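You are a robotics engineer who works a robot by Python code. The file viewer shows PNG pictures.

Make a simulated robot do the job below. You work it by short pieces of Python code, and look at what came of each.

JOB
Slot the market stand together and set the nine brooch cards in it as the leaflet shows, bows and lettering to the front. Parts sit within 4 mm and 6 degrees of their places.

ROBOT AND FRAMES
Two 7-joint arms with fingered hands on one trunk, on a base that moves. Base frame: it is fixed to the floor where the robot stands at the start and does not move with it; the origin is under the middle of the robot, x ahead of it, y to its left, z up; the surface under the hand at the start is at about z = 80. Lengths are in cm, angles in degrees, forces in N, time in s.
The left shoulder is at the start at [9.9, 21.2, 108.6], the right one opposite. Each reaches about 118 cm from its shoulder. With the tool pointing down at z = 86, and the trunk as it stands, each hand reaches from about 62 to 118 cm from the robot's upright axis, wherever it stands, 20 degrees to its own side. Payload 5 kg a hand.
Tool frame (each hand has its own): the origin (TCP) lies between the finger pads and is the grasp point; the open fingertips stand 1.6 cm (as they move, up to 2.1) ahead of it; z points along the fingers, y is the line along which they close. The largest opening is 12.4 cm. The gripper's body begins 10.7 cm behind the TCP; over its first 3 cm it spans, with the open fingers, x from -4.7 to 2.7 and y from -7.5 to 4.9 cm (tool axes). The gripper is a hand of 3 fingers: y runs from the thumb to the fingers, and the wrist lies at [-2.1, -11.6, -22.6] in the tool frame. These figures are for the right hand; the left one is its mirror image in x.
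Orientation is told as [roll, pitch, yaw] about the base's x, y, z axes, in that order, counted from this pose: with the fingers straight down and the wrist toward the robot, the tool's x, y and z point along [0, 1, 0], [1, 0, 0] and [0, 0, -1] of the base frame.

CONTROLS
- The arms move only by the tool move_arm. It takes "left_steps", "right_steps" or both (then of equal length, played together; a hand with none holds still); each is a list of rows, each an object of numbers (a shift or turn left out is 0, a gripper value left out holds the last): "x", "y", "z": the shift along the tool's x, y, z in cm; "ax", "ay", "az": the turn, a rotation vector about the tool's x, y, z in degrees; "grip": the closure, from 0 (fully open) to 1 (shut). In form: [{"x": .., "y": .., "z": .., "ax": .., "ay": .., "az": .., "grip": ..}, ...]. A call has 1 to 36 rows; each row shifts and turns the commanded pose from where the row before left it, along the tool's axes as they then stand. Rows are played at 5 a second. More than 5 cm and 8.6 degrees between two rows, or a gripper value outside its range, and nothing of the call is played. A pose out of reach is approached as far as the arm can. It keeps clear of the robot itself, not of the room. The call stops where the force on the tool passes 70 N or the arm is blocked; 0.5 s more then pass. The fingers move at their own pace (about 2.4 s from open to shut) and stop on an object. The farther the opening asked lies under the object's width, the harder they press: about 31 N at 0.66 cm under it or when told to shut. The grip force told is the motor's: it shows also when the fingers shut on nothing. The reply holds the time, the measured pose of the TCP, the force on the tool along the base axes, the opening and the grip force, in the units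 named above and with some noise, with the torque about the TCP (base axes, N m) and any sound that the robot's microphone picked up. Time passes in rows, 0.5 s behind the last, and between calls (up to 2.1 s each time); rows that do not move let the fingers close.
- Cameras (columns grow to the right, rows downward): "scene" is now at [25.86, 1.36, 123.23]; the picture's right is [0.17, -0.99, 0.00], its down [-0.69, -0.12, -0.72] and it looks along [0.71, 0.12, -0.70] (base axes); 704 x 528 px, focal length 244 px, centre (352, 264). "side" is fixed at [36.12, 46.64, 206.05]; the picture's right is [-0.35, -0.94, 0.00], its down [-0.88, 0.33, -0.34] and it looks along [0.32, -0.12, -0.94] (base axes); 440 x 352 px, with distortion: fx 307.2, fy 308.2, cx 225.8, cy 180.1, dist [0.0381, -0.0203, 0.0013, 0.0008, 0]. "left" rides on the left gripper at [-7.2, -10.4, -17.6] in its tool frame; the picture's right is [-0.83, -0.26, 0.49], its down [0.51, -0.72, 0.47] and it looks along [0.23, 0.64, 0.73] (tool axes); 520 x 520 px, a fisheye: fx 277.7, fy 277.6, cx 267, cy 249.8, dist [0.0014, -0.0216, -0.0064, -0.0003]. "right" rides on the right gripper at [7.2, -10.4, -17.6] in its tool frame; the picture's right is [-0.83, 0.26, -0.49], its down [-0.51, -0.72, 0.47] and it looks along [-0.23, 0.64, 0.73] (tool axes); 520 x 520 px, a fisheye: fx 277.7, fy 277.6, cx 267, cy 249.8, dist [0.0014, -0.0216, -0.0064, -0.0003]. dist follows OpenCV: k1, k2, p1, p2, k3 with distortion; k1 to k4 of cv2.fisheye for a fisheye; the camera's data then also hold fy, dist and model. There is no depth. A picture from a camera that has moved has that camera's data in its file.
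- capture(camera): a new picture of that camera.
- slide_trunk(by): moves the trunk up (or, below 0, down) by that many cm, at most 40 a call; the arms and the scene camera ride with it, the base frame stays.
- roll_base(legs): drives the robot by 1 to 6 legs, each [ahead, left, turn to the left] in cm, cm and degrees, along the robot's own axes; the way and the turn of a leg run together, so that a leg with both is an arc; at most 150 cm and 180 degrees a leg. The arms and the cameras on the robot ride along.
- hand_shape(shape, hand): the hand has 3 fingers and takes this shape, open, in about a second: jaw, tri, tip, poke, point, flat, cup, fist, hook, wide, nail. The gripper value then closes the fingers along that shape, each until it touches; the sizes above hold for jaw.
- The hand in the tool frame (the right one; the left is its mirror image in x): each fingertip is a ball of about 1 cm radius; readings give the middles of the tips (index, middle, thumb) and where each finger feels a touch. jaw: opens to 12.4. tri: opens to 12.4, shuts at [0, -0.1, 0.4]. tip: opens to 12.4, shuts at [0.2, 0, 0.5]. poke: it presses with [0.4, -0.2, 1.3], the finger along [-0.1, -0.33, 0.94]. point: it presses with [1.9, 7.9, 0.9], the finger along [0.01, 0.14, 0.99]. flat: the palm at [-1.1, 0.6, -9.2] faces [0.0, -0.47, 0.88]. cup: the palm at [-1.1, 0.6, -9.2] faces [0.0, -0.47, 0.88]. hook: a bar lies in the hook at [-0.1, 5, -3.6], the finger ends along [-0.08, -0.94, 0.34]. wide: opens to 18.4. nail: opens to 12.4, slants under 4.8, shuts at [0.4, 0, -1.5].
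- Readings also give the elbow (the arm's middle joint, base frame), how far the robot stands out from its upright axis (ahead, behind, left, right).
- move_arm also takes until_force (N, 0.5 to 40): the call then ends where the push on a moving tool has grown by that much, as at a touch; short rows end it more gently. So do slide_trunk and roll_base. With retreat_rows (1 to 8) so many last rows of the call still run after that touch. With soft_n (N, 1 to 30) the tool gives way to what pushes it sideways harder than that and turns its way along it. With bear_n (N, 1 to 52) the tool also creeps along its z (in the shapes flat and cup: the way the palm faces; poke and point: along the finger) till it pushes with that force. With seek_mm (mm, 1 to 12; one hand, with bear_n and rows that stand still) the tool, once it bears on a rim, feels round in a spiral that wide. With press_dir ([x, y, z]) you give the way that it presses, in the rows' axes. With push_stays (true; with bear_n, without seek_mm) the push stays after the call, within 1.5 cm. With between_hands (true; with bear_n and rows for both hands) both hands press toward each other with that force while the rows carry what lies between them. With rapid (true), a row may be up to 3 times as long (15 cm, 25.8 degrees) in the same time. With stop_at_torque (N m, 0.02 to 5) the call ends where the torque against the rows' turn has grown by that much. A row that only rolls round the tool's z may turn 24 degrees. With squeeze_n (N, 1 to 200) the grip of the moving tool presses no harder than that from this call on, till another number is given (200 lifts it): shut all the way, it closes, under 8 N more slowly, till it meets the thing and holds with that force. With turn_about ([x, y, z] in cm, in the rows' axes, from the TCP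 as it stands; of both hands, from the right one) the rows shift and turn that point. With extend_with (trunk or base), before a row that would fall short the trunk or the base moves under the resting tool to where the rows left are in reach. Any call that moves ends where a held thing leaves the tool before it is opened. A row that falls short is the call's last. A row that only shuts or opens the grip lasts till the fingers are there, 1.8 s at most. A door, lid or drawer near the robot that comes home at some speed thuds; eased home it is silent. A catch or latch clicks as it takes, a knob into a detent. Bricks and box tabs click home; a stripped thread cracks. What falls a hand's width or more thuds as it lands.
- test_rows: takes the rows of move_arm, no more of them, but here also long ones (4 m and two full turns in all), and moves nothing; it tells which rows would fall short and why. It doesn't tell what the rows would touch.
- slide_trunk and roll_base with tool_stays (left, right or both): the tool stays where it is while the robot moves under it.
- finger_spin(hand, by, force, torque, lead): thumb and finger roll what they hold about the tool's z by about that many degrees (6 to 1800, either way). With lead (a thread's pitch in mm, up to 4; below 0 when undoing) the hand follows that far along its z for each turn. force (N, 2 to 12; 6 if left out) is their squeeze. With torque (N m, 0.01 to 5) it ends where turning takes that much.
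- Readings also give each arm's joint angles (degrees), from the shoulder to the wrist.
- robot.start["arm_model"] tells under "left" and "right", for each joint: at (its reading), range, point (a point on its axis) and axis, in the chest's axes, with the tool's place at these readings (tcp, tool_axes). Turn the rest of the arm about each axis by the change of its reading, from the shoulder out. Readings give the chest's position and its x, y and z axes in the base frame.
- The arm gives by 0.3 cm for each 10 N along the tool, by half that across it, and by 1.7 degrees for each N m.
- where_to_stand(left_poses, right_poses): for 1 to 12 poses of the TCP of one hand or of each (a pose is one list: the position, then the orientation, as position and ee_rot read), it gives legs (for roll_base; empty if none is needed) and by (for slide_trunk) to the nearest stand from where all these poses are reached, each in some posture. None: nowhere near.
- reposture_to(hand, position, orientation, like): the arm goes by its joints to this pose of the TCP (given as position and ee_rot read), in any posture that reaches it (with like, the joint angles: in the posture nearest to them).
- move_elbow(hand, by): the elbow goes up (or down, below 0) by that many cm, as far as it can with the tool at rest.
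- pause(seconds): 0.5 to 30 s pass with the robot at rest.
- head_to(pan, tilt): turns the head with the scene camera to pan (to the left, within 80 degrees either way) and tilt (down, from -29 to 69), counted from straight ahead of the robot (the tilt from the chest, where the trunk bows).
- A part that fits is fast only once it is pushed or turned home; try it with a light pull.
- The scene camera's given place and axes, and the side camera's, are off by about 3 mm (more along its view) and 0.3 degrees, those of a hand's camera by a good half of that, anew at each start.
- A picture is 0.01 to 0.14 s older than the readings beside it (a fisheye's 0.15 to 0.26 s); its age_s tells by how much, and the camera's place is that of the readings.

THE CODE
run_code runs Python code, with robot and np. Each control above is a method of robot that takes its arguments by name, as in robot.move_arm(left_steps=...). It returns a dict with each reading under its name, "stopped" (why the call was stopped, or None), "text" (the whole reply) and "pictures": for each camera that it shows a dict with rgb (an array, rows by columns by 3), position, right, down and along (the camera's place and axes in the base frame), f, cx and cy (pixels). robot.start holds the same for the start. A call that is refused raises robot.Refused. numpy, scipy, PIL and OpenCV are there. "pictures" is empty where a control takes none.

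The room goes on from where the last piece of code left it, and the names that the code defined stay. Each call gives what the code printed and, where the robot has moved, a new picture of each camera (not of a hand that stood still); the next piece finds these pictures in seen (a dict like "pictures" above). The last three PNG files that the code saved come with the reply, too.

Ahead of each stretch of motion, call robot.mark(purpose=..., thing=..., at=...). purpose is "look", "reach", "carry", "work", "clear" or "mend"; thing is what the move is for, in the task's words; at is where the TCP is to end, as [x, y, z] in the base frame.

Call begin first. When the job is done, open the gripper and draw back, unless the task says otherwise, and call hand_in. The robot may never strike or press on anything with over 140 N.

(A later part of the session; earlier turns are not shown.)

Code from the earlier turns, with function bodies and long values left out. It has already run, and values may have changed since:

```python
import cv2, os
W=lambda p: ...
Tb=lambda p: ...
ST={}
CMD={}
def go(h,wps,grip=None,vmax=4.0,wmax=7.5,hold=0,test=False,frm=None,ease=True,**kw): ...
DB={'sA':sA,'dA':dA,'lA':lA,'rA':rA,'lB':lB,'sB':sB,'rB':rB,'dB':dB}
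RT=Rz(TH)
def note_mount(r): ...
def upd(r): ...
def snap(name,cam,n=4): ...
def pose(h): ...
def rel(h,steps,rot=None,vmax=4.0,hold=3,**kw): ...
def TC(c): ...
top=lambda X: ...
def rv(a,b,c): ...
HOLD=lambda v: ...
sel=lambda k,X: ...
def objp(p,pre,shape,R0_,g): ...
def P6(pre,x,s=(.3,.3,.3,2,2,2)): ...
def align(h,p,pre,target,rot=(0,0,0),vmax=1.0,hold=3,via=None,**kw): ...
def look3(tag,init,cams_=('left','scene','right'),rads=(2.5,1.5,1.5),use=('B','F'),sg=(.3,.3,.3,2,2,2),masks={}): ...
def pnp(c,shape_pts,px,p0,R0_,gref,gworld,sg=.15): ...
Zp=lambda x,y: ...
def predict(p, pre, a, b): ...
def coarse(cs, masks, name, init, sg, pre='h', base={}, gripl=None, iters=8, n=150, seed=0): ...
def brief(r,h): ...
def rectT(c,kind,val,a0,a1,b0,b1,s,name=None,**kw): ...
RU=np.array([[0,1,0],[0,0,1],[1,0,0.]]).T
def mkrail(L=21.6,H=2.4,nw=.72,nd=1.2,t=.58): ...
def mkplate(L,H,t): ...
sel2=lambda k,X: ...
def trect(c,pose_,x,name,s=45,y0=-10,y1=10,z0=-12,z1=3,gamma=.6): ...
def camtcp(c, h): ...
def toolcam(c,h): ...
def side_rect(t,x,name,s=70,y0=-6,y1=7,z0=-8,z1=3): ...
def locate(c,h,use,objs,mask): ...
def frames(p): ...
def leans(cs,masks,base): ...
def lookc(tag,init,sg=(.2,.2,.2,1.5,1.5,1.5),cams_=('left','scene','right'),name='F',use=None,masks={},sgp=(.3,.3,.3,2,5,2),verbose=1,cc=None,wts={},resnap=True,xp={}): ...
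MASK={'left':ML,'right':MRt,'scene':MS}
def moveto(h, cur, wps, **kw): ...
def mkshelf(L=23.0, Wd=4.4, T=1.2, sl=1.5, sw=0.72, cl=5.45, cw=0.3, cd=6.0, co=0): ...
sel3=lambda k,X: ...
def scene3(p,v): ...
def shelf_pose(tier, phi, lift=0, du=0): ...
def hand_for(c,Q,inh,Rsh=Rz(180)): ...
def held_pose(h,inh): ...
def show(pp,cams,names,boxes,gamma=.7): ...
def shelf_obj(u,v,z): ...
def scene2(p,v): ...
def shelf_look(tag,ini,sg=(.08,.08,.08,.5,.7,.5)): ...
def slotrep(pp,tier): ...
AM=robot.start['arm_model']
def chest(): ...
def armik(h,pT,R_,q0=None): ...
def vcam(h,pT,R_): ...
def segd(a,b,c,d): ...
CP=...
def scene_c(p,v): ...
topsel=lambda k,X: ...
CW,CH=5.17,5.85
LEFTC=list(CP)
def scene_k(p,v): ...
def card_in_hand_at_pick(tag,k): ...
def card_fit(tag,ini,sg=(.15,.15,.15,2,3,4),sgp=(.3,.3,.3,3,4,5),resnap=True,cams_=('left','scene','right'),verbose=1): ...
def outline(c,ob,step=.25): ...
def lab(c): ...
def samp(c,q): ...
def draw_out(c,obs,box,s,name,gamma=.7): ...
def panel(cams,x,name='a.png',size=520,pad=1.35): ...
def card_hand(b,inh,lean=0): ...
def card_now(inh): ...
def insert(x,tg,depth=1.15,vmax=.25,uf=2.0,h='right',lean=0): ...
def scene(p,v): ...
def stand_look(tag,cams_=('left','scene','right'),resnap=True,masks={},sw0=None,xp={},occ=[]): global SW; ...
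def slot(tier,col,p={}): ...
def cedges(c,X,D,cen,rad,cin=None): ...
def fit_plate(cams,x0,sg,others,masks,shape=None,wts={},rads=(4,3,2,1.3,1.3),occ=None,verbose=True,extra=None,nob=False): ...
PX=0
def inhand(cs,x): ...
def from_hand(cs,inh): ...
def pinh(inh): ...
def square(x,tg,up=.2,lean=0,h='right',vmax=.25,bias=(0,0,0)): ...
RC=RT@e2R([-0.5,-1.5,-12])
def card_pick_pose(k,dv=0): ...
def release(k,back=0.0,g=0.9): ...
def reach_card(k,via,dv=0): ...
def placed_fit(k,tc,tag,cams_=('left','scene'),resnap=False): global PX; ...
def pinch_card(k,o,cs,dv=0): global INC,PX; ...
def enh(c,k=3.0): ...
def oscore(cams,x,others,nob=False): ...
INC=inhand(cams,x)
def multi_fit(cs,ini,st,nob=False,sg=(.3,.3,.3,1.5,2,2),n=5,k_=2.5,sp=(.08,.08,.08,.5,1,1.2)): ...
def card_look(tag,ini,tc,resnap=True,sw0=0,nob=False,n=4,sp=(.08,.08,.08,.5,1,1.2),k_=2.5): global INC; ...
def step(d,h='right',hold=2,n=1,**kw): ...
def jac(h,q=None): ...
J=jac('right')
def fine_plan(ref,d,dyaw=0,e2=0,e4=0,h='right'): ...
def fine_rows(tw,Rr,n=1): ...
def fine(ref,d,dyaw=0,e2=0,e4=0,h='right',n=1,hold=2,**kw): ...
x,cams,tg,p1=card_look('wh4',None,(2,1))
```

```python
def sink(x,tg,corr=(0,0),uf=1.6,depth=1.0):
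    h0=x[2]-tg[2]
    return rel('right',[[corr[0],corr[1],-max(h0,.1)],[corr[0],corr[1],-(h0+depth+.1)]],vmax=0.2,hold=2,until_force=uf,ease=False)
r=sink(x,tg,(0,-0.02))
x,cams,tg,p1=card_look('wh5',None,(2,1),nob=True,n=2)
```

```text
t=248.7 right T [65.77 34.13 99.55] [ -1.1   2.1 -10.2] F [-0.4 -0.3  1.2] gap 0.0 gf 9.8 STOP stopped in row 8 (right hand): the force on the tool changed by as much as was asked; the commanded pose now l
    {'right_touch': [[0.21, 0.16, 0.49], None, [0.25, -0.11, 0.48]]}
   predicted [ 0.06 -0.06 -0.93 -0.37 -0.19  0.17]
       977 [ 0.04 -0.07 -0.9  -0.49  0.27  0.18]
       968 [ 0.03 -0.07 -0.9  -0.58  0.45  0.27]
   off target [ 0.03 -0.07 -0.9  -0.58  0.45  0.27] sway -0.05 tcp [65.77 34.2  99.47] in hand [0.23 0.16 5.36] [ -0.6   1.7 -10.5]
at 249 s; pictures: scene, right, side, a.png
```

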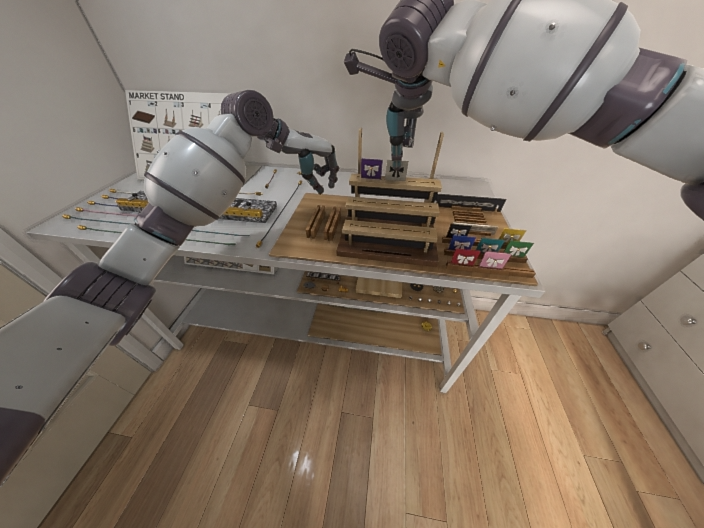

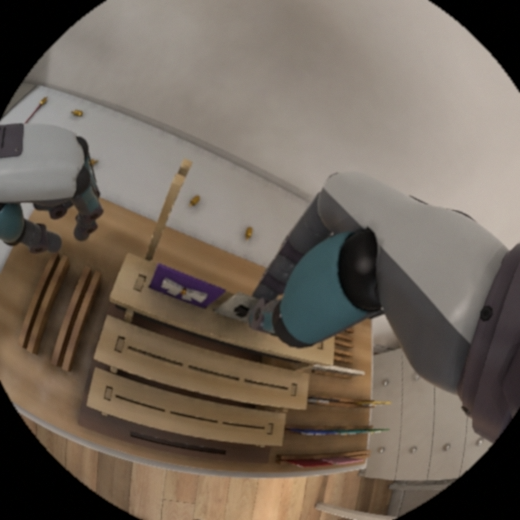

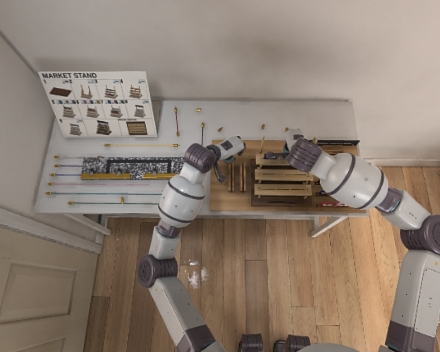

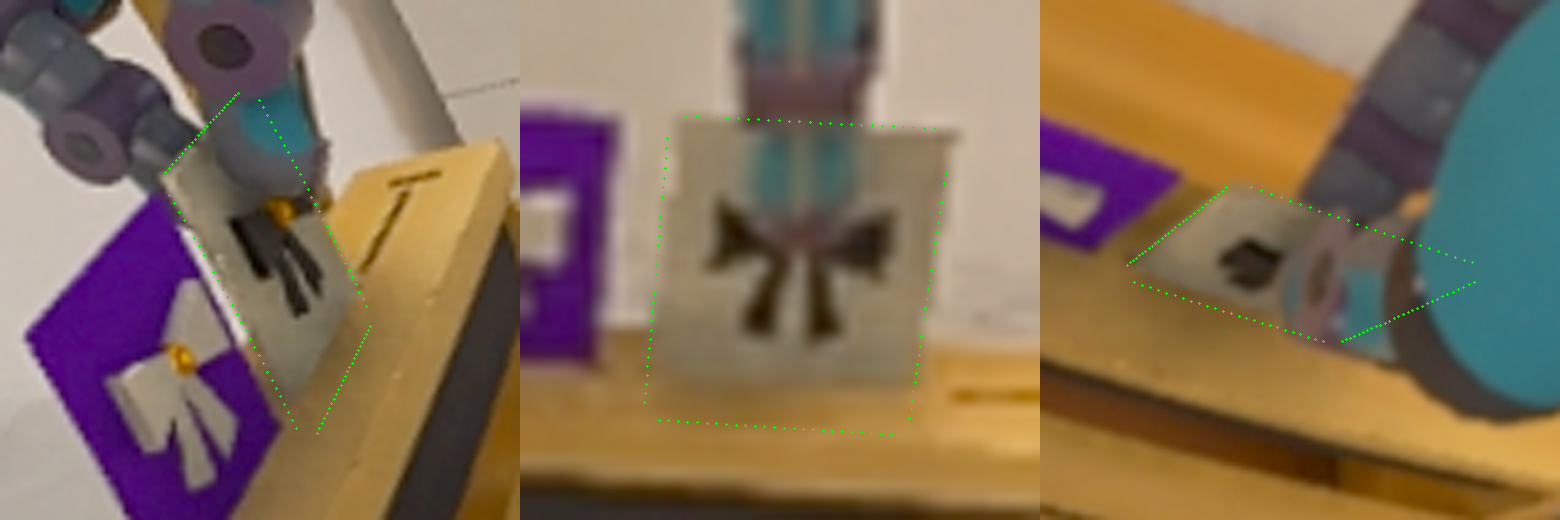

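```python
pt,Rt=camtcp(cams['right'],'right'); print(pt,R2e(Rt))
c=cams['scene']
im=zoom(c,(370,95,450,185),10,None,grid=0,gamma=.7); d=ImageDraw.Draw(im)
for dv in(-4,-3,-2,-1,0,1,2):
    q=proj(c,np.array([[pt[0]+3.2,pt[1]+dv,z] for z in np.arange(98,108,.25)]))
    for p in q: X=(p[0]-370+.5)*10;Y=(p[1]-95+.5)*10; d.ellipse([X-1,Y-1,X+1,Y+1],fill=(0,255,0))
q=proj(c,np.array([[pt[0]+3.2,pt[1]+dv,105.4] for dv in np.arange(-5,3,.2)]))
for p in q: X=(p[0]-370+.5)*10;Y=(p[1]-95+.5)*10; d.ellipse([X-1,Y-1,X+1,Y+1],fill=(255,0,0))
im.save('a.png')
c=cams['left']
im=zoom(c,(260,0,380,130),8,None,grid=0,gamma=.7); d=ImageDraw.Draw(im)
for du in(0,1,2,3,4,5):
    q=proj(c,np.array([[pt[0]+du,pt[1]-.3,z] for z in np.arange(98,108,.25)]))
    for p in q: X=(p[0]-260+.5)*8;Y=(p[1]+.5)*8; d.ellipse([X-1,Y-1,X+1,Y+1],fill=(0,255,0))
q=proj(c,np.array([[pt[0]+du,pt[1]-.3,pt[2]+4.3] for du in np.arange(0,6,.2)]))
for p in q: X=(p[0]-260+.5)*8;Y=(p[1]+.5)*8; d.ellipse([X-1,Y-1,X+1,Y+1],fill=(255,0,0))
im.save('b.png')
p1_,c_=stand_look('pl',resnap=False,sw0=0); c=c_['left']; pt2,Rt2=camtcp(c_['right'],'right')
im=zoom(c,(370,0,460,90),10,None,grid=0,gamma=.7); d=ImageDraw.Draw(im); Rn=e2R([0,0,0]); 
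for du in(0,1,2,3,4,5):
    q=proj(c,np.array([pt2+Rt2@[.5,du,z] for z in np.arange(-7,2,.25)]))
    for p in q: X=(p[0]-370+.5)*10;Y=(p[1]+.5)*10; d.ellipse([X-1,Y-1,X+1,Y+1],fill=(0,255,0))
for z in(-1,-2,-3,-4,-5):
  q=proj(c,np.array([pt2+Rt2@[.5,du,z] for du in np.arange(0,6,.25)]))
  for p in q: X=(p[0]-370+.5)*10;Y=(p[1]+.5)*10; d.ellipse([X-1,Y-1,X+1,Y+1],fill=(255,0,0))
im.save('c.png')
```

```text
[65.76707655 34.1992889  99.47346292] [ -1.27919832   2.07848062 -10.20983302]
at 249 s; pictures: a.png, b.png, c.png
```

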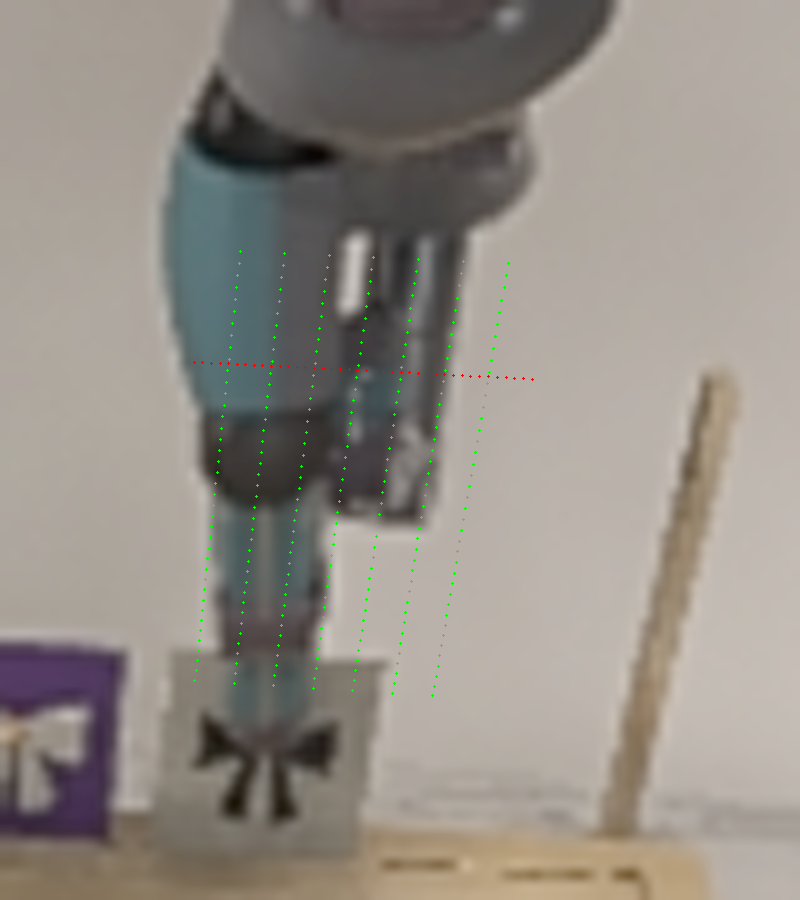

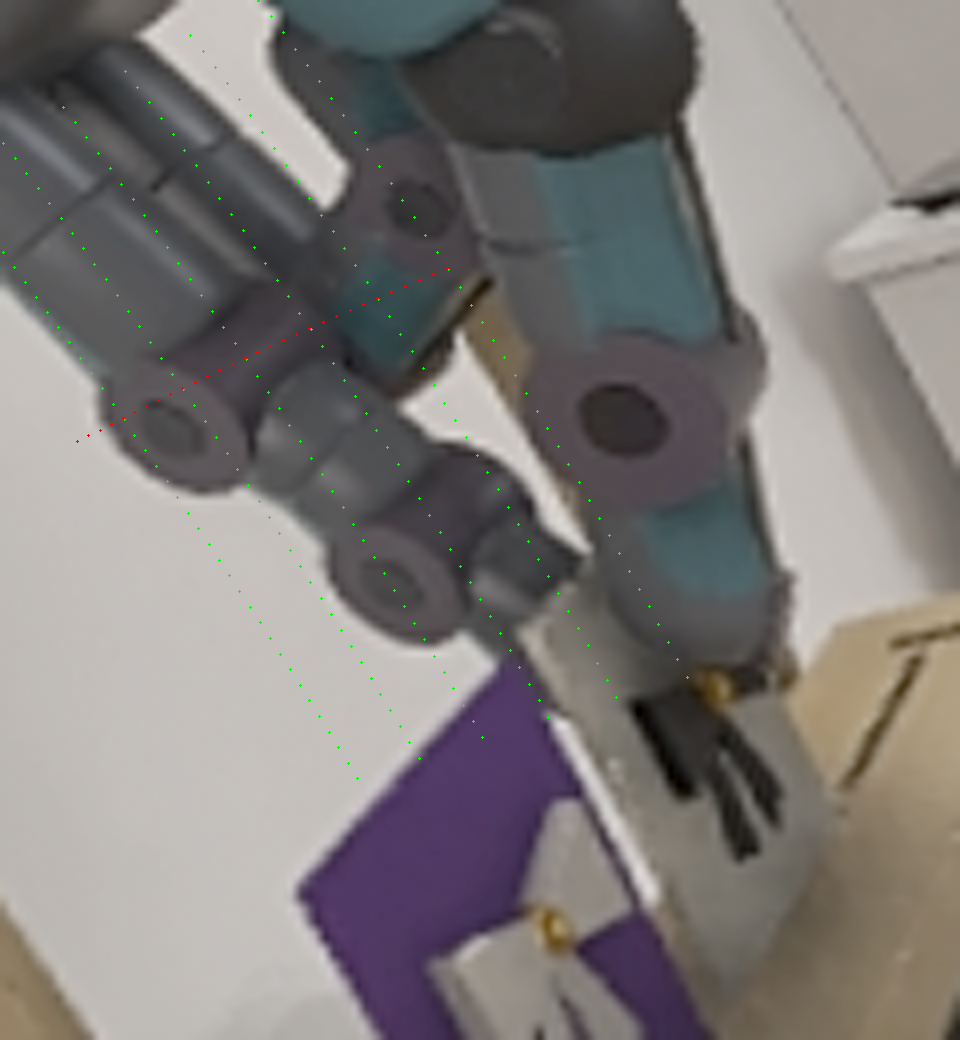

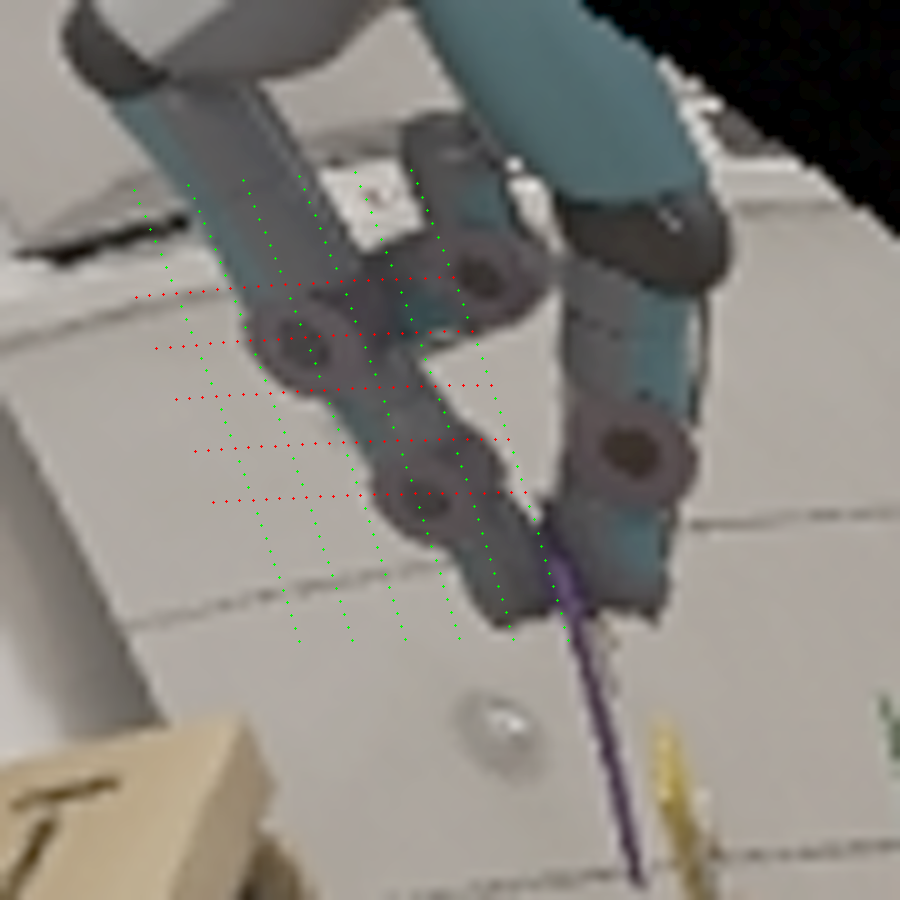

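```python
PZ=0.72   # tool z of the point 0.9 under the card's top
def card_pick_pose(k,dv=0):
    u,v=CP[k]; return np.array([u+0.08,v-0.04+dv,86.07-.08])-RT.T@RC@np.array([0.15,-0.0,PZ]),RC
def release(k,back=0.0,g=0.92):
    p=Tb(pose('right')[0])
    robot.mark(purpose='clear',thing=k+' card',at=list(W(p+[-back,0,2.6])))
    r=upd(robot.move_arm(right_steps=[{'grip':g},{'x':0.}])); print('   open',r['right_finger_gap'],r.get('right_touch'))
    p0,R0_=pose('right')
    r=go('right',[(Tb(p0)+[-back*.3,0,1.5],R0_),(Tb(p0)+[-back,0,2.8],R0_)],vmax=1.5,ease=False,frm=(p0,R0_)); return r
def reach_card(k,via,dv=0):
    pP,_=card_pick_pose(k,dv)
    robot.mark(purpose='reach',thing=k+' card',at=list(W(pP)))
    r=go('right',[(v,RC) for v in via]+[(pP+[0,0,3.5],RC),(pP,RC)],grip=0.87,vmax=4,hold=2,frm=CMD['right'])
    print('   tips',r['right_fingertips'],r.get('right_touch'))
    snap('rpk','right'); snap('lpk','left'); snap('spk','scene')
    return card_in_hand_at_pick('pk',k)
r=release('white')
RC=RT@rv(-7,0,0)@e2R([0,-4.5,-11])
o,cs=reach_card('teal',[[61,30,103],[57,18,99]],dv=.5)
draw(cs['r'],[o[k] for k in LEFTC],(90,180,370,400),4,'r.png',MASK['right'],.7,list(o.values()))
xx,c_=placed_fit('white',(2,1),'pk'); panel(c_,xx,'b.png')
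```

```text
open 1.04 None
t=251.2 right T [ 65.7   34.32 102.23] [ -1.2   2.  -10.2] F [ 0.4 -1.  -0.5] gap 1.05 gf 0.2
t=253.9 right T [55.43 10.4  86.76] [ -6.7  -5.8 -10.3] F [-0.2 -1.3 -0.6] Fm [ 0.78 -0.28 -0.11] gap 1.65 gf 0.1
   tips [[0.2, 1.79, 0.55], [-1.2, -0.4, -5.74], [0.02, -1.96, 0.31]] None
tcp by camera [55.4  10.48 86.84] [ -6.8  -5.8 -10.3]  pinch point [55.6   9.87 86.07]  in tool [-0.47  0.23  0.86] {'u': np.float64(-0.0), 'v': np.float64(-0.0), 'b': np.float64(-1.08)}
plate [65.75 34.41 93.93  0.85 -4.11 -0.34] sd [0.04 0.07 0.03 0.61 0.59 0.32] {'left': '55/0.16', 'scene': '53/0.33'}
   white off [ 0.04 -0.   -1.07] tilt [ 0.8 -4.1 -0.3] sway -0.1
at 254 s; pictures: scene, right, side, r.png, b.png
```

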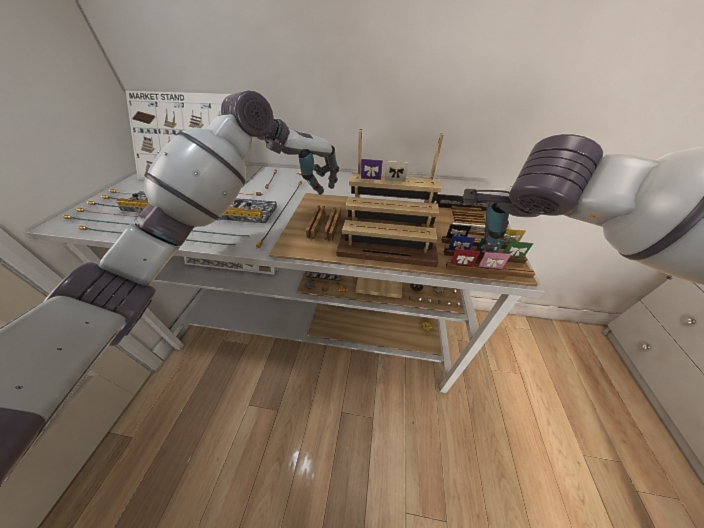

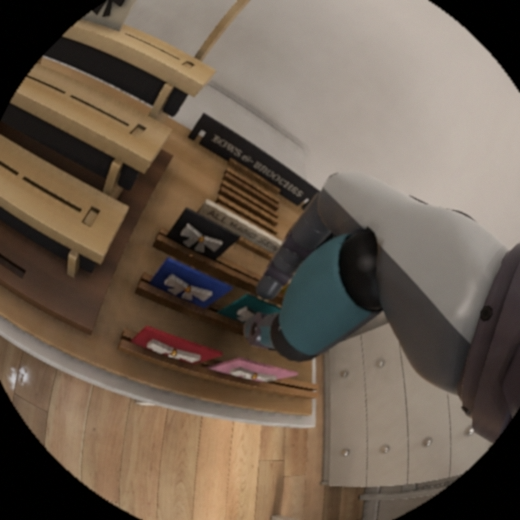

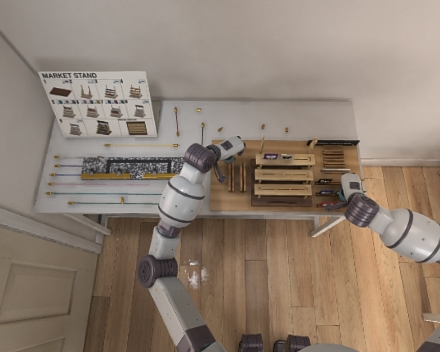

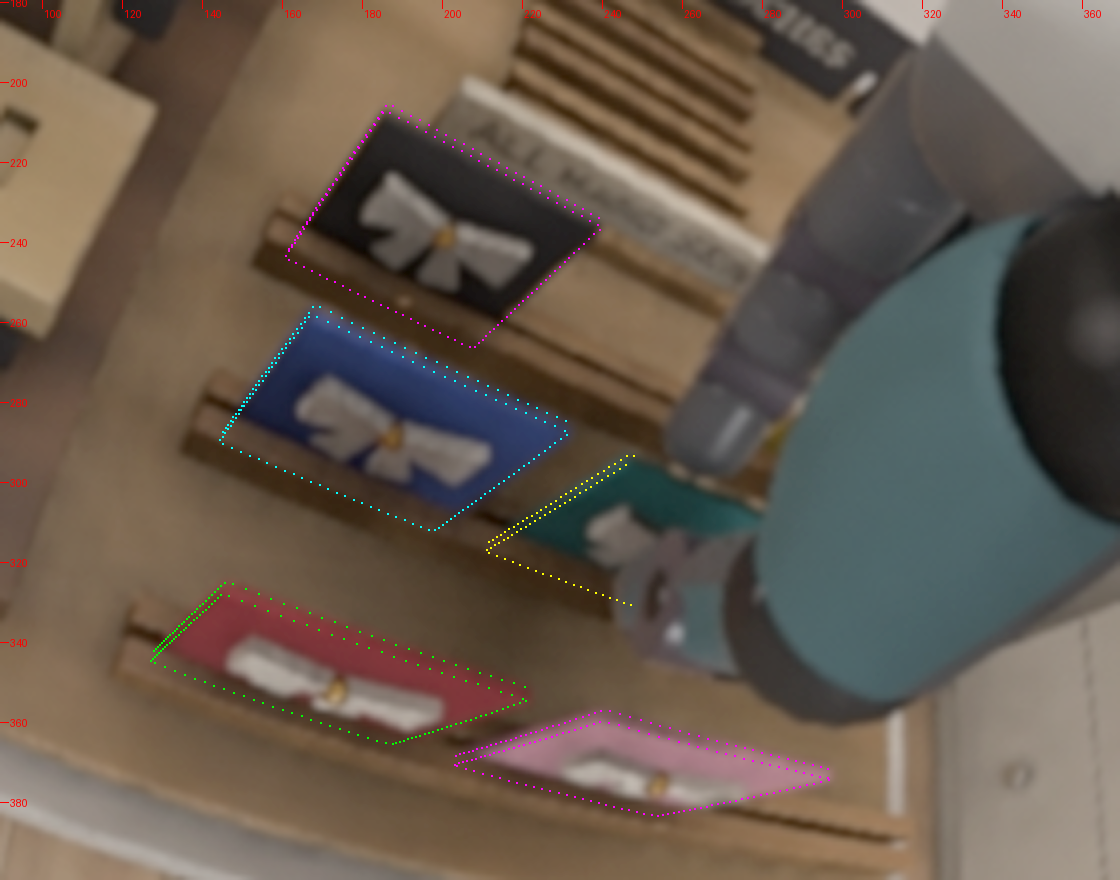

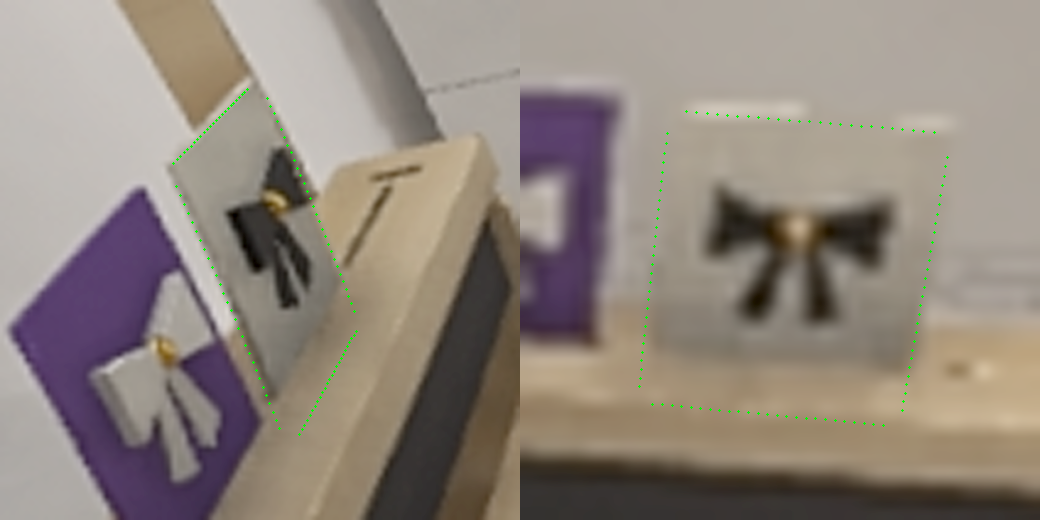

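```python
def pinch_card(k,o,cs,dv=0,dlean=-2.0):
    global INC,PX
    pt,Rt=camtcp(cs['r'],'right'); top=o[k][1]+o[k][2]@[dv,CH-0.9,0]; cur=Rt.T@(top-pt); d=cur-[0.15,0.03,PZ]
    if np.abs(d).max()<.2: d=d*0
    rows=([{'x':d[0],'y':d[1],'z':d[2]}] if d.any() else [])+[{'grip':1.0},{'x':0.},{'x':0.}]
    r=upd(robot.move_arm(right_steps=[{a:float(b) for a,b in w.items()} for w in rows],squeeze_n=10)); brief(r,'right'); print('   corr',d.round(2),r['right_fingertips'])
    Ro=Rt.T@rv(0,dlean,0)@RU; cur=cur-d; cur[1]=0.0
    INC=(cur-Ro@[dv,CH-.9,0],Ro); PX=dv; LEFTC.remove(k); print('   expect',pinh(INC)); return r
def carry_card(k,tc,via,up=.45,lean=0):
    tg=slot(*tc); pH,RH=card_hand(tg+[0,0,up],INC,lean); p,R0_=pose('right'); p=Tb(p)
    robot.mark(purpose='carry',thing=k+' card',at=list(W(pH-[0,0,up+1])))
    r=go('right',[(p+[0,0,2],R0_)],vmax=1.5,ease=False,frm=(W(p),R0_))
    wp=[(p+[0,0.3,7.3],R0_)]+[(v,RH) for v in via(pH)]+[(pH+[0,0,1.0],RH),(pH,RH)]
    return go('right',wp,vmax=3.8,hold=3,frm=CMD['right'])
r=pinch_card('teal',o,cs,dv=.5)
r=carry_card('teal',(2,2),lambda pH:[[57.5,16,100.8],[60.5,26,102.8],[62.5,29.6,102.8],pH+[-.5,.3,1.5]])
x,cams,tg,p1=card_look('te1',None,(2,2),n=6,sp=(.15,.12,.1,1,2,1.5))
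```

```text
t=255.6 right T [55.4  10.43 86.72] [ -6.7  -5.9 -10.3] F [0.8 0.2 0.7] Fm [ 0.45 -0.17  0.16] gap 0.09 gf 10.1
    {'right_touch': [[0.3, 0.19, 0.43], None, [0.25, -0.09, 0.4]]}
   corr [-0.  0.  0.] [[0.38, 0.79, 0.45], [-1.28, -0.49, -6.43], [-0.04, -0.89, 0.31]]
   expect [ 0.15 -0.24  5.76] [ -7.2  -3.8 -10.2]
t=256.4 right T [55.56 10.53 88.78] [ -6.7  -5.8 -10.2] F [ 0.5 -0.8  0.3] gap 0.08 gf 10.3
    {'right_touch': [[0.21, 0.03, 0.49], None, [0.17, -0.06, 0.35]]}
t=259.4 right T [ 65.89  28.92 100.97] [ -7.4  -4.  -10.3] F [ 0.6  0.2 -0.4] Fm [ 0.03  0.4  -0.08] gap 0.04 gf 9.9
    {'right_touch': [[0.12, 0.12, 0.5], None, [0.2, -0.11, 0.37]]}
   predicted [ 0.17  0.03  0.3  -0.37 -0.15  0.01]
       1400 [0.09 0.07 0.39 0.72 1.85 0.94]
       1394 [0.09 0.06 0.4  0.55 1.94 0.98]
       1401 [0.09 0.08 0.39 0.79 1.91 1.04]
       1402 [0.09 0.08 0.4  0.83 1.92 0.96]
       1394 [0.09 0.07 0.4  0.72 2.1  1.12]
       1396 [0.09 0.06 0.39 0.58 1.94 0.94]
   off target [0.09 0.07 0.39 0.72 1.85 0.94] sway -0.08 tcp [ 65.84  29.04 101.04] in hand [ 0.17 -0.32  5.66] [ -7.9  -6.  -11.1]
at 259 s; pictures: scene, right, side, a.png
```

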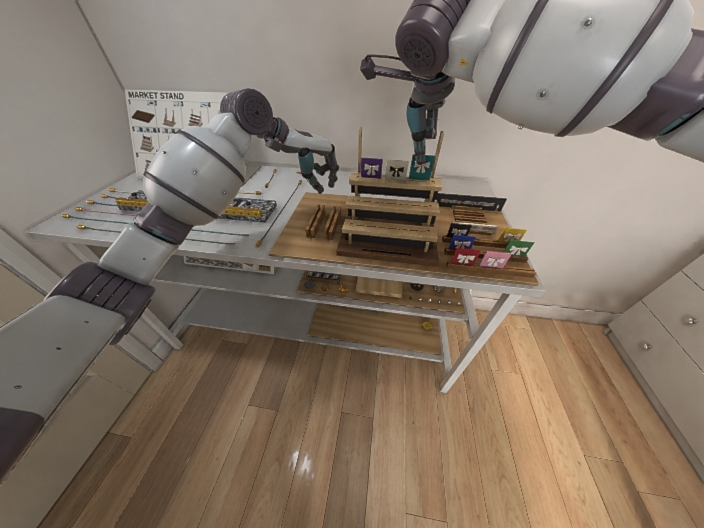

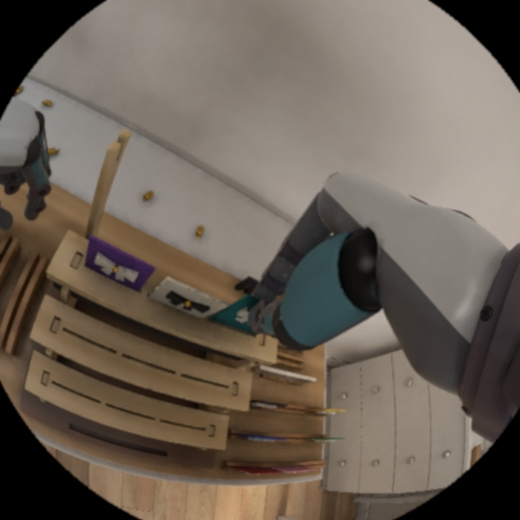

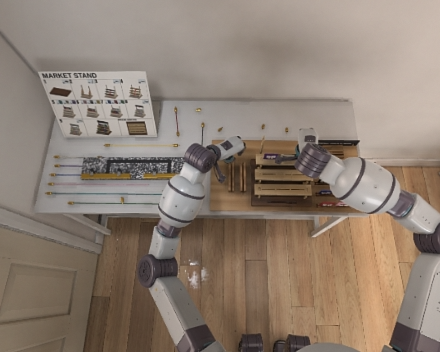

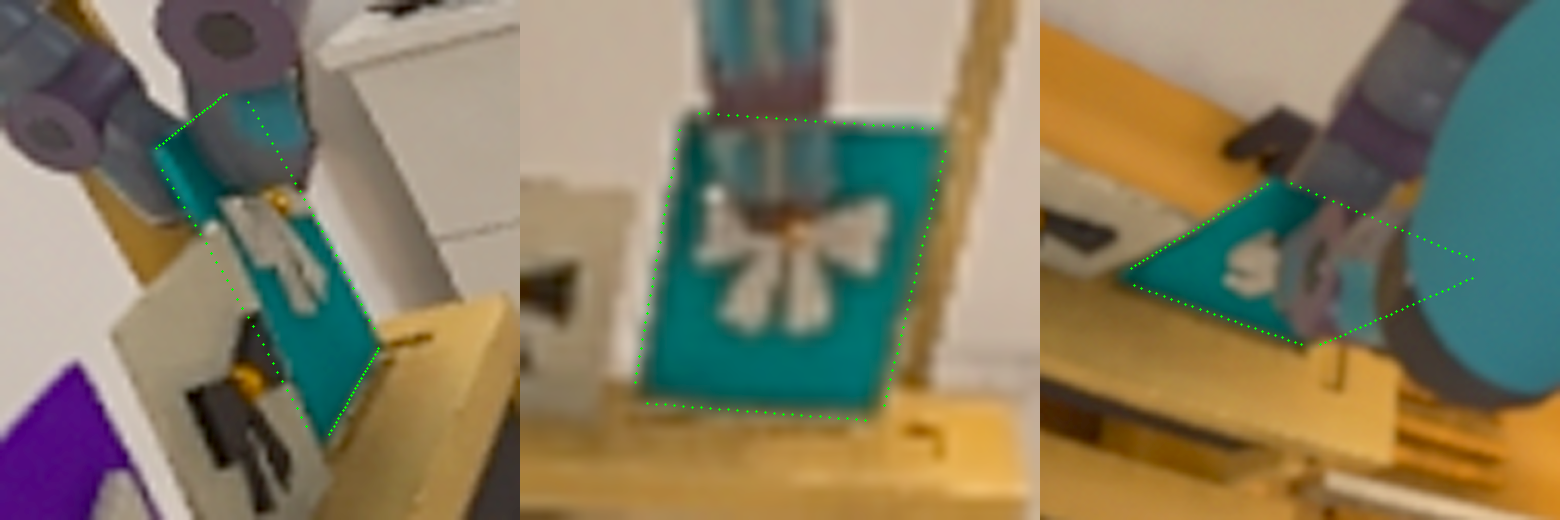

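```python
r=square(x,tg,up=.17,vmax=.3); print(ST['right_joint angles'])
x,cams,tg,p1=card_look('te2',None,(2,2),n=2)
r=upd(robot.pause(seconds=1.0)); brief(r,'right'); print(ST['right_joint angles'])
x,cams,tg,p1=card_look('te3',None,(2,2),n=2)
```

```text
step [-0.26 -0.   -0.23]
t=260.5 right T [ 65.61  29.   100.81] [ -7.6  -5.6 -11.2] F [-0.4 -0.3 -0.6] Fm [-0.46 -0.19 -0.04] gap 0.04 gf 9.8
    {'right_touch': [[0.22, 0.18, 0.51], None, [0.22, -0.16, 0.39]]}
[133.8, 27.4, -83.4, 94.4, -125.9, 95.1, -109.5]
   predicted [ 0.   -0.03  0.18  0.25  0.17 -0.05]
       1400 [ 0.03 -0.02  0.12  0.4   0.19 -0.22]
       1401 [ 0.03 -0.02  0.12  0.35  0.19 -0.2 ]
   off target [ 0.03 -0.02  0.12  0.4   0.19 -0.22] sway -0.08 tcp [ 65.6   28.99 100.83] in hand [ 0.19 -0.3   5.73] [ -8.   -6.1 -10.9]
t=261.5 right T [ 65.6   29.02 100.81] [ -7.6  -5.6 -11.2] F [-0.2  0.  -0.6] Fm [-0.05 -0.04 -0.17] gap 0.04 gf 9.4
    {'right_touch': [[0.17, 0.19, 0.5], None, [0.21, -0.13, 0.39]]}
[133.8, 27.4, -83.4, 94.4, -125.9, 95.1, -109.5]
   predicted [ 0.09  0.    0.19  0.37  0.21 -0.24]
       1393 [ 0.09  0.01  0.2   0.45  0.17 -0.33]
       1393 [ 0.09  0.    0.2   0.36  0.19 -0.33]
   off target [ 0.09  0.01  0.2   0.45  0.17 -0.33] sway -0.1 tcp [ 65.65  29.01 100.9 ] in hand [ 0.19 -0.3   5.72] [ -8.1  -6.  -10.8]
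at 262 s; pictures: scene, side, a.png
```

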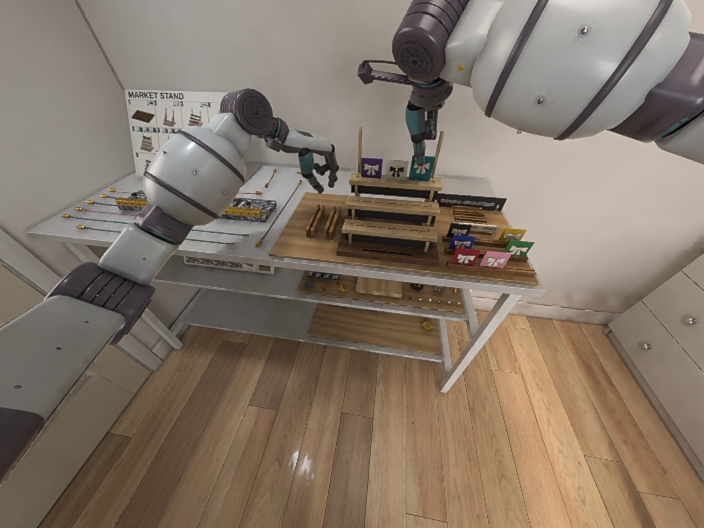

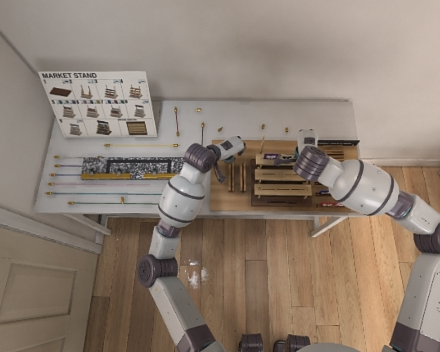

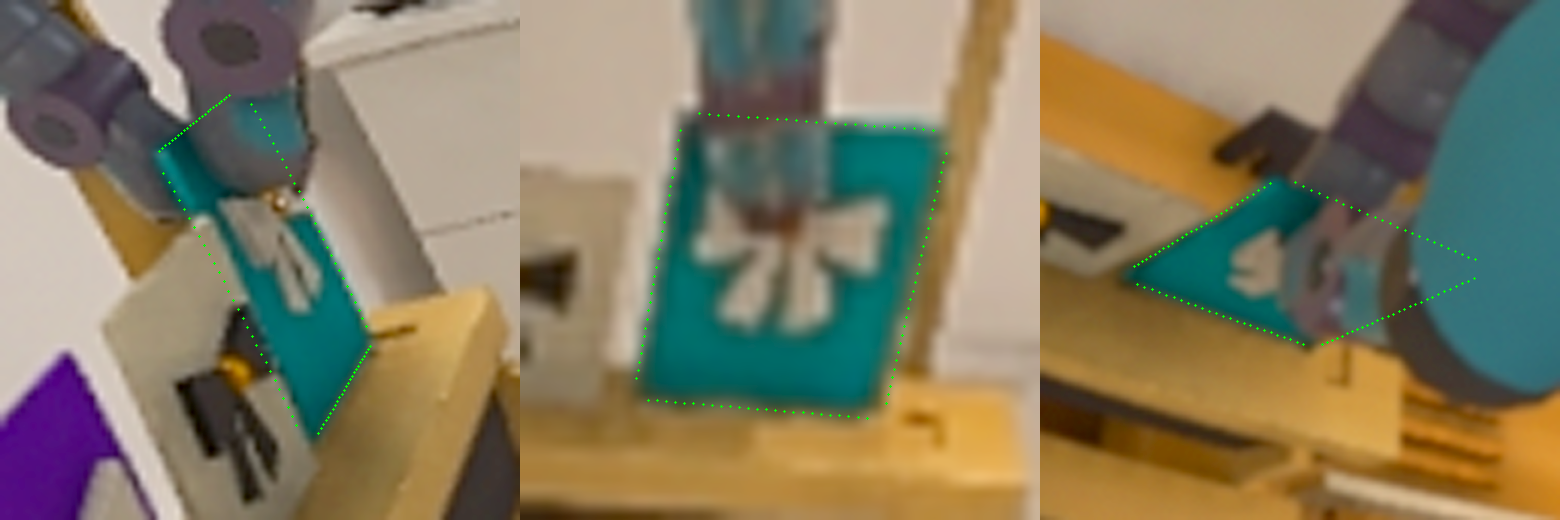

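```python
def shift(a,b,box):
    x0,y0,x1,y1=box; A=cv2.cvtColor(a['rgb'][y0:y1,x0:x1].astype(np.float32),cv2.COLOR_RGB2GRAY); B=cv2.cvtColor(b['rgb'][y0:y1,x0:x1].astype(np.float32),cv2.COLOR_RGB2GRAY)
    Wm=np.eye(2,3,dtype=np.float32); _,Wm=cv2.findTransformECC(A,B,Wm,cv2.MOTION_TRANSLATION); return Wm[:,2].round(2)
print('left: fingers+card',shift(DB['lte2'],DB['lte3'],(325,30,365,70)),' stand',shift(DB['lte2'],DB['lte3'],(380,150,500,260)),' drawer',shift(DB['lte2'],DB['lte3'],(390,20,440,70)))
print('right: stand',shift(DB['rte2'],DB['rte3'],(30,300,230,450)),' hand',shift(DB['rte2'],DB['rte3'],(290,200,400,330)))
print('scene: stand',shift(DB['ste2'],DB['ste3'],(330,185,450,260)),' card',shift(DB['ste2'],DB['ste3'],(405,120,435,178)))
print(DB['rte2'].get('age_s'),DB['rte3'].get('age_s'),DB['lte2'].get('age_s'))
```

```text
left: fingers+card [-0.64 -0.3 ]  stand [-0.03  0.01]  drawer [-0.04  0.01]
right: stand [0.08 0.66]  hand [ 0.01 -0.01]
scene: stand [0.02 0.01]  card [-0.08 -0.22]
0.162 0.164 0.221
at 262 s; pictures: none, as the robot has not moved
```

```python
def lined(x,tg):
    d=x[:3]-tg; return abs(d[0])+abs(np.radians(x[5]))*2.6<.075 and abs(d[1])<.09
r=step([-0.075,0,-0.06],n=2,hold=6)
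x,cams,tg,p1=card_look('te4',None,(2,2),n=2)
if lined(x,tg):
    r=sink(x,tg)
    x,cams,tg,p1=card_look('te5',None,(2,2),nob=True,n=2)
```

```text
t=263.2 right T [ 65.6   29.02 100.81] [ -7.6  -5.6 -11.2] F [-0.5 -0.3 -0.4] Fm [ 0.15  0.35 -0.02] gap 0.04 gf 9.6
    {'right_touch': [[0.22, 0.27, 0.43], None, [0.17, -0.08, 0.45]]}
   dq [0. 0. 0. 0. 0. 0. 0.]
   predicted [ 0.09  0.01  0.2   0.47  0.18 -0.33]
       1396 [ 0.08  0.02  0.2   0.44  0.13 -0.39]
       1396 [ 0.08  0.01  0.2   0.41  0.18 -0.35]
   off target [ 0.08  0.02  0.2   0.44  0.13 -0.39] sway -0.09 tcp [ 65.65  29.01 100.9 ] in hand [ 0.2  -0.3   5.72] [ -8.1  -6.  -10.8]
at 263 s; pictures: scene, side, a.png
```

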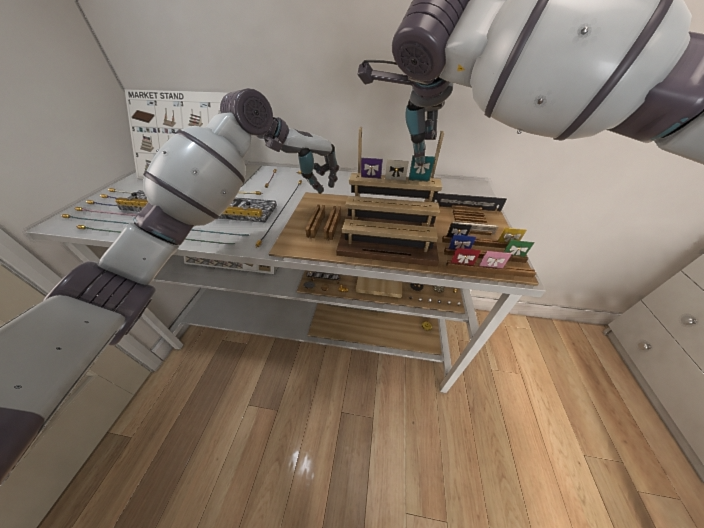

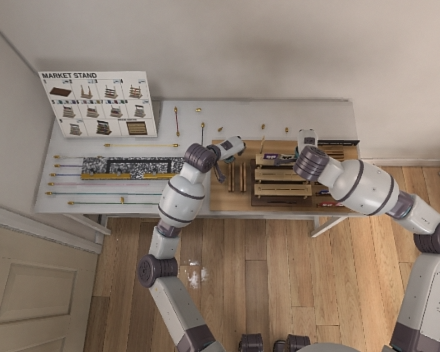

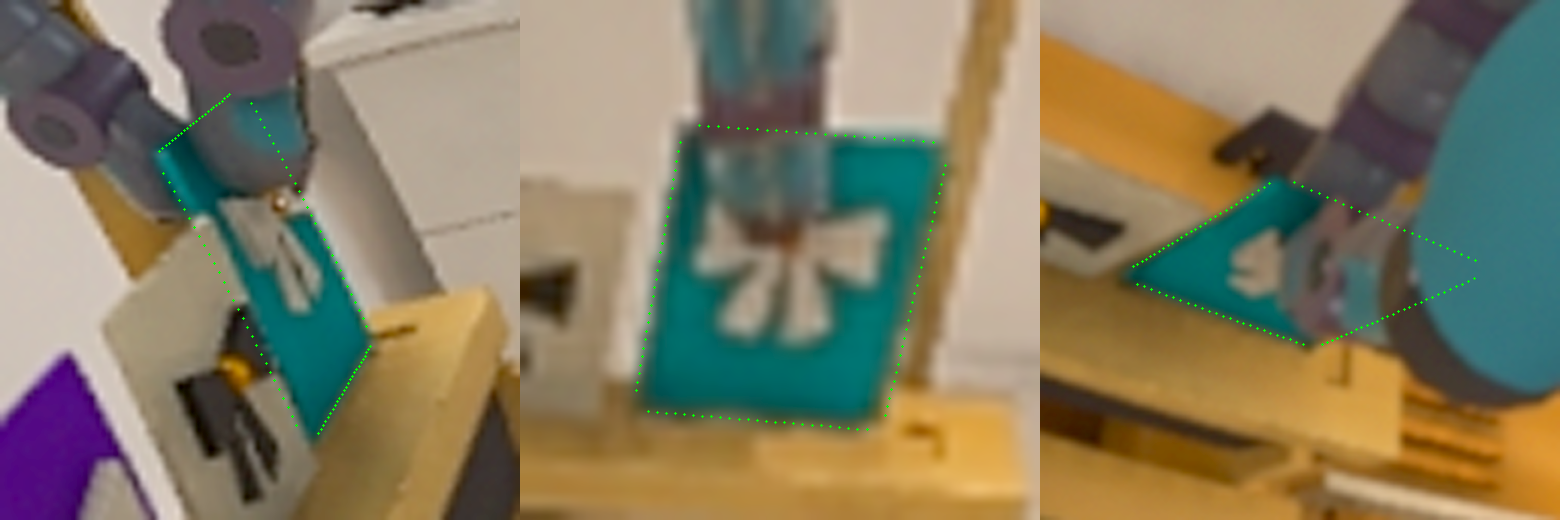

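```python
r=step([0,0,-0.07],n=1,hold=4)
x,cams,tg,p1=card_look('te5',None,(2,2),n=2)
if lined(x,tg):
    r=sink(x,tg)
    x,cams,tg,p1=card_look('te6',None,(2,2),nob=True,n=2)
```

```text
t=264.3 right T [ 65.64  28.91 100.74] [ -7.6  -5.6 -11.2] F [ 0.9 -0.6 -0.7] Fm [-0.24  0.15 -0.31] gap 0.04 gf 10.5
    {'right_touch': [[0.18, 0.24, 0.51], None, [0.18, -0.07, 0.42]]}
   dq [-0.1  0.   0.   0.   0.  -0.1  0.1]
   predicted [ 0.09  0.02  0.09  0.45  0.17 -0.39]
       1383 [ 0.1  -0.    0.07  0.4  -0.04 -0.52]
       1384 [ 0.1  -0.    0.07  0.34 -0.03 -0.46]
   off target [ 0.1  -0.    0.07  0.4  -0.04 -0.52] sway -0.07 tcp [ 65.66  29.01 100.79] in hand [ 0.18 -0.29  5.74] [ -8.1  -5.8 -10.6]
at 264 s; pictures: scene, side, a.png
```

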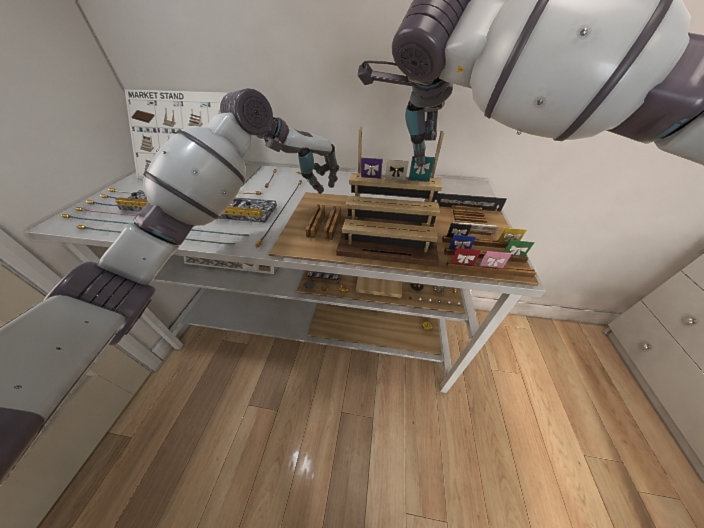

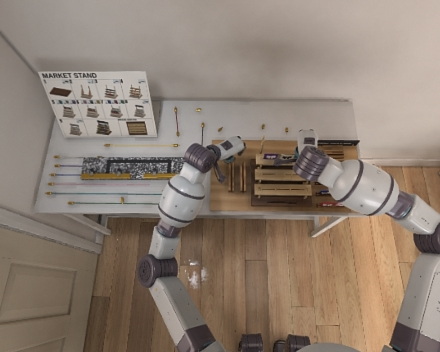

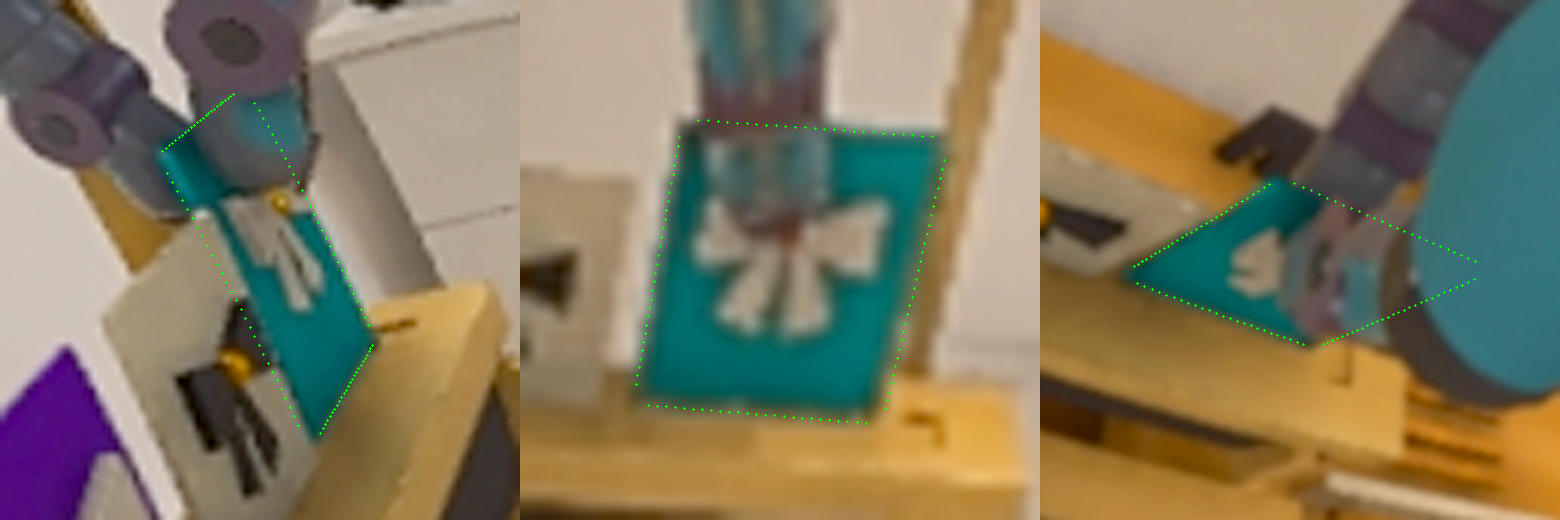

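```python
r=step([-0.11,0,0.0],n=1,hold=4)
x,cams,tg,p1=card_look('te6',None,(2,2),n=2)
if lined(x,tg):
    r=sink(x,tg)
    x,cams,tg,p1=card_look('te7',None,(2,2),nob=True,n=2)
```

```text
t=265.4 right T [ 65.48  28.83 100.76] [ -7.5  -5.6 -11.2] F [ 0.1 -0.4  0.3] Fm [ 0.19 -0.04  0.15] gap 0.04 gf 9.9
    {'right_touch': [[0.17, 0.24, 0.45], None, [0.11, -0.07, 0.38]]}
   dq [0.  0.2 0.  0.4 0.  0.1 0.1]
   predicted [-0.08 -0.14  0.08  0.44 -0.08 -0.51]
       1470 [-0.07 -0.12  0.08  0.39 -0.03 -0.92]
       1467 [-0.07 -0.12  0.08  0.48  0.11 -0.88]
   off target [-0.07 -0.12  0.08  0.39 -0.03 -0.92] sway -0.07 tcp [ 65.47  28.87 100.8 ] in hand [ 0.21 -0.28  5.73] [ -8.   -5.8 -10.2]
at 265 s; pictures: scene, side, a.png
```

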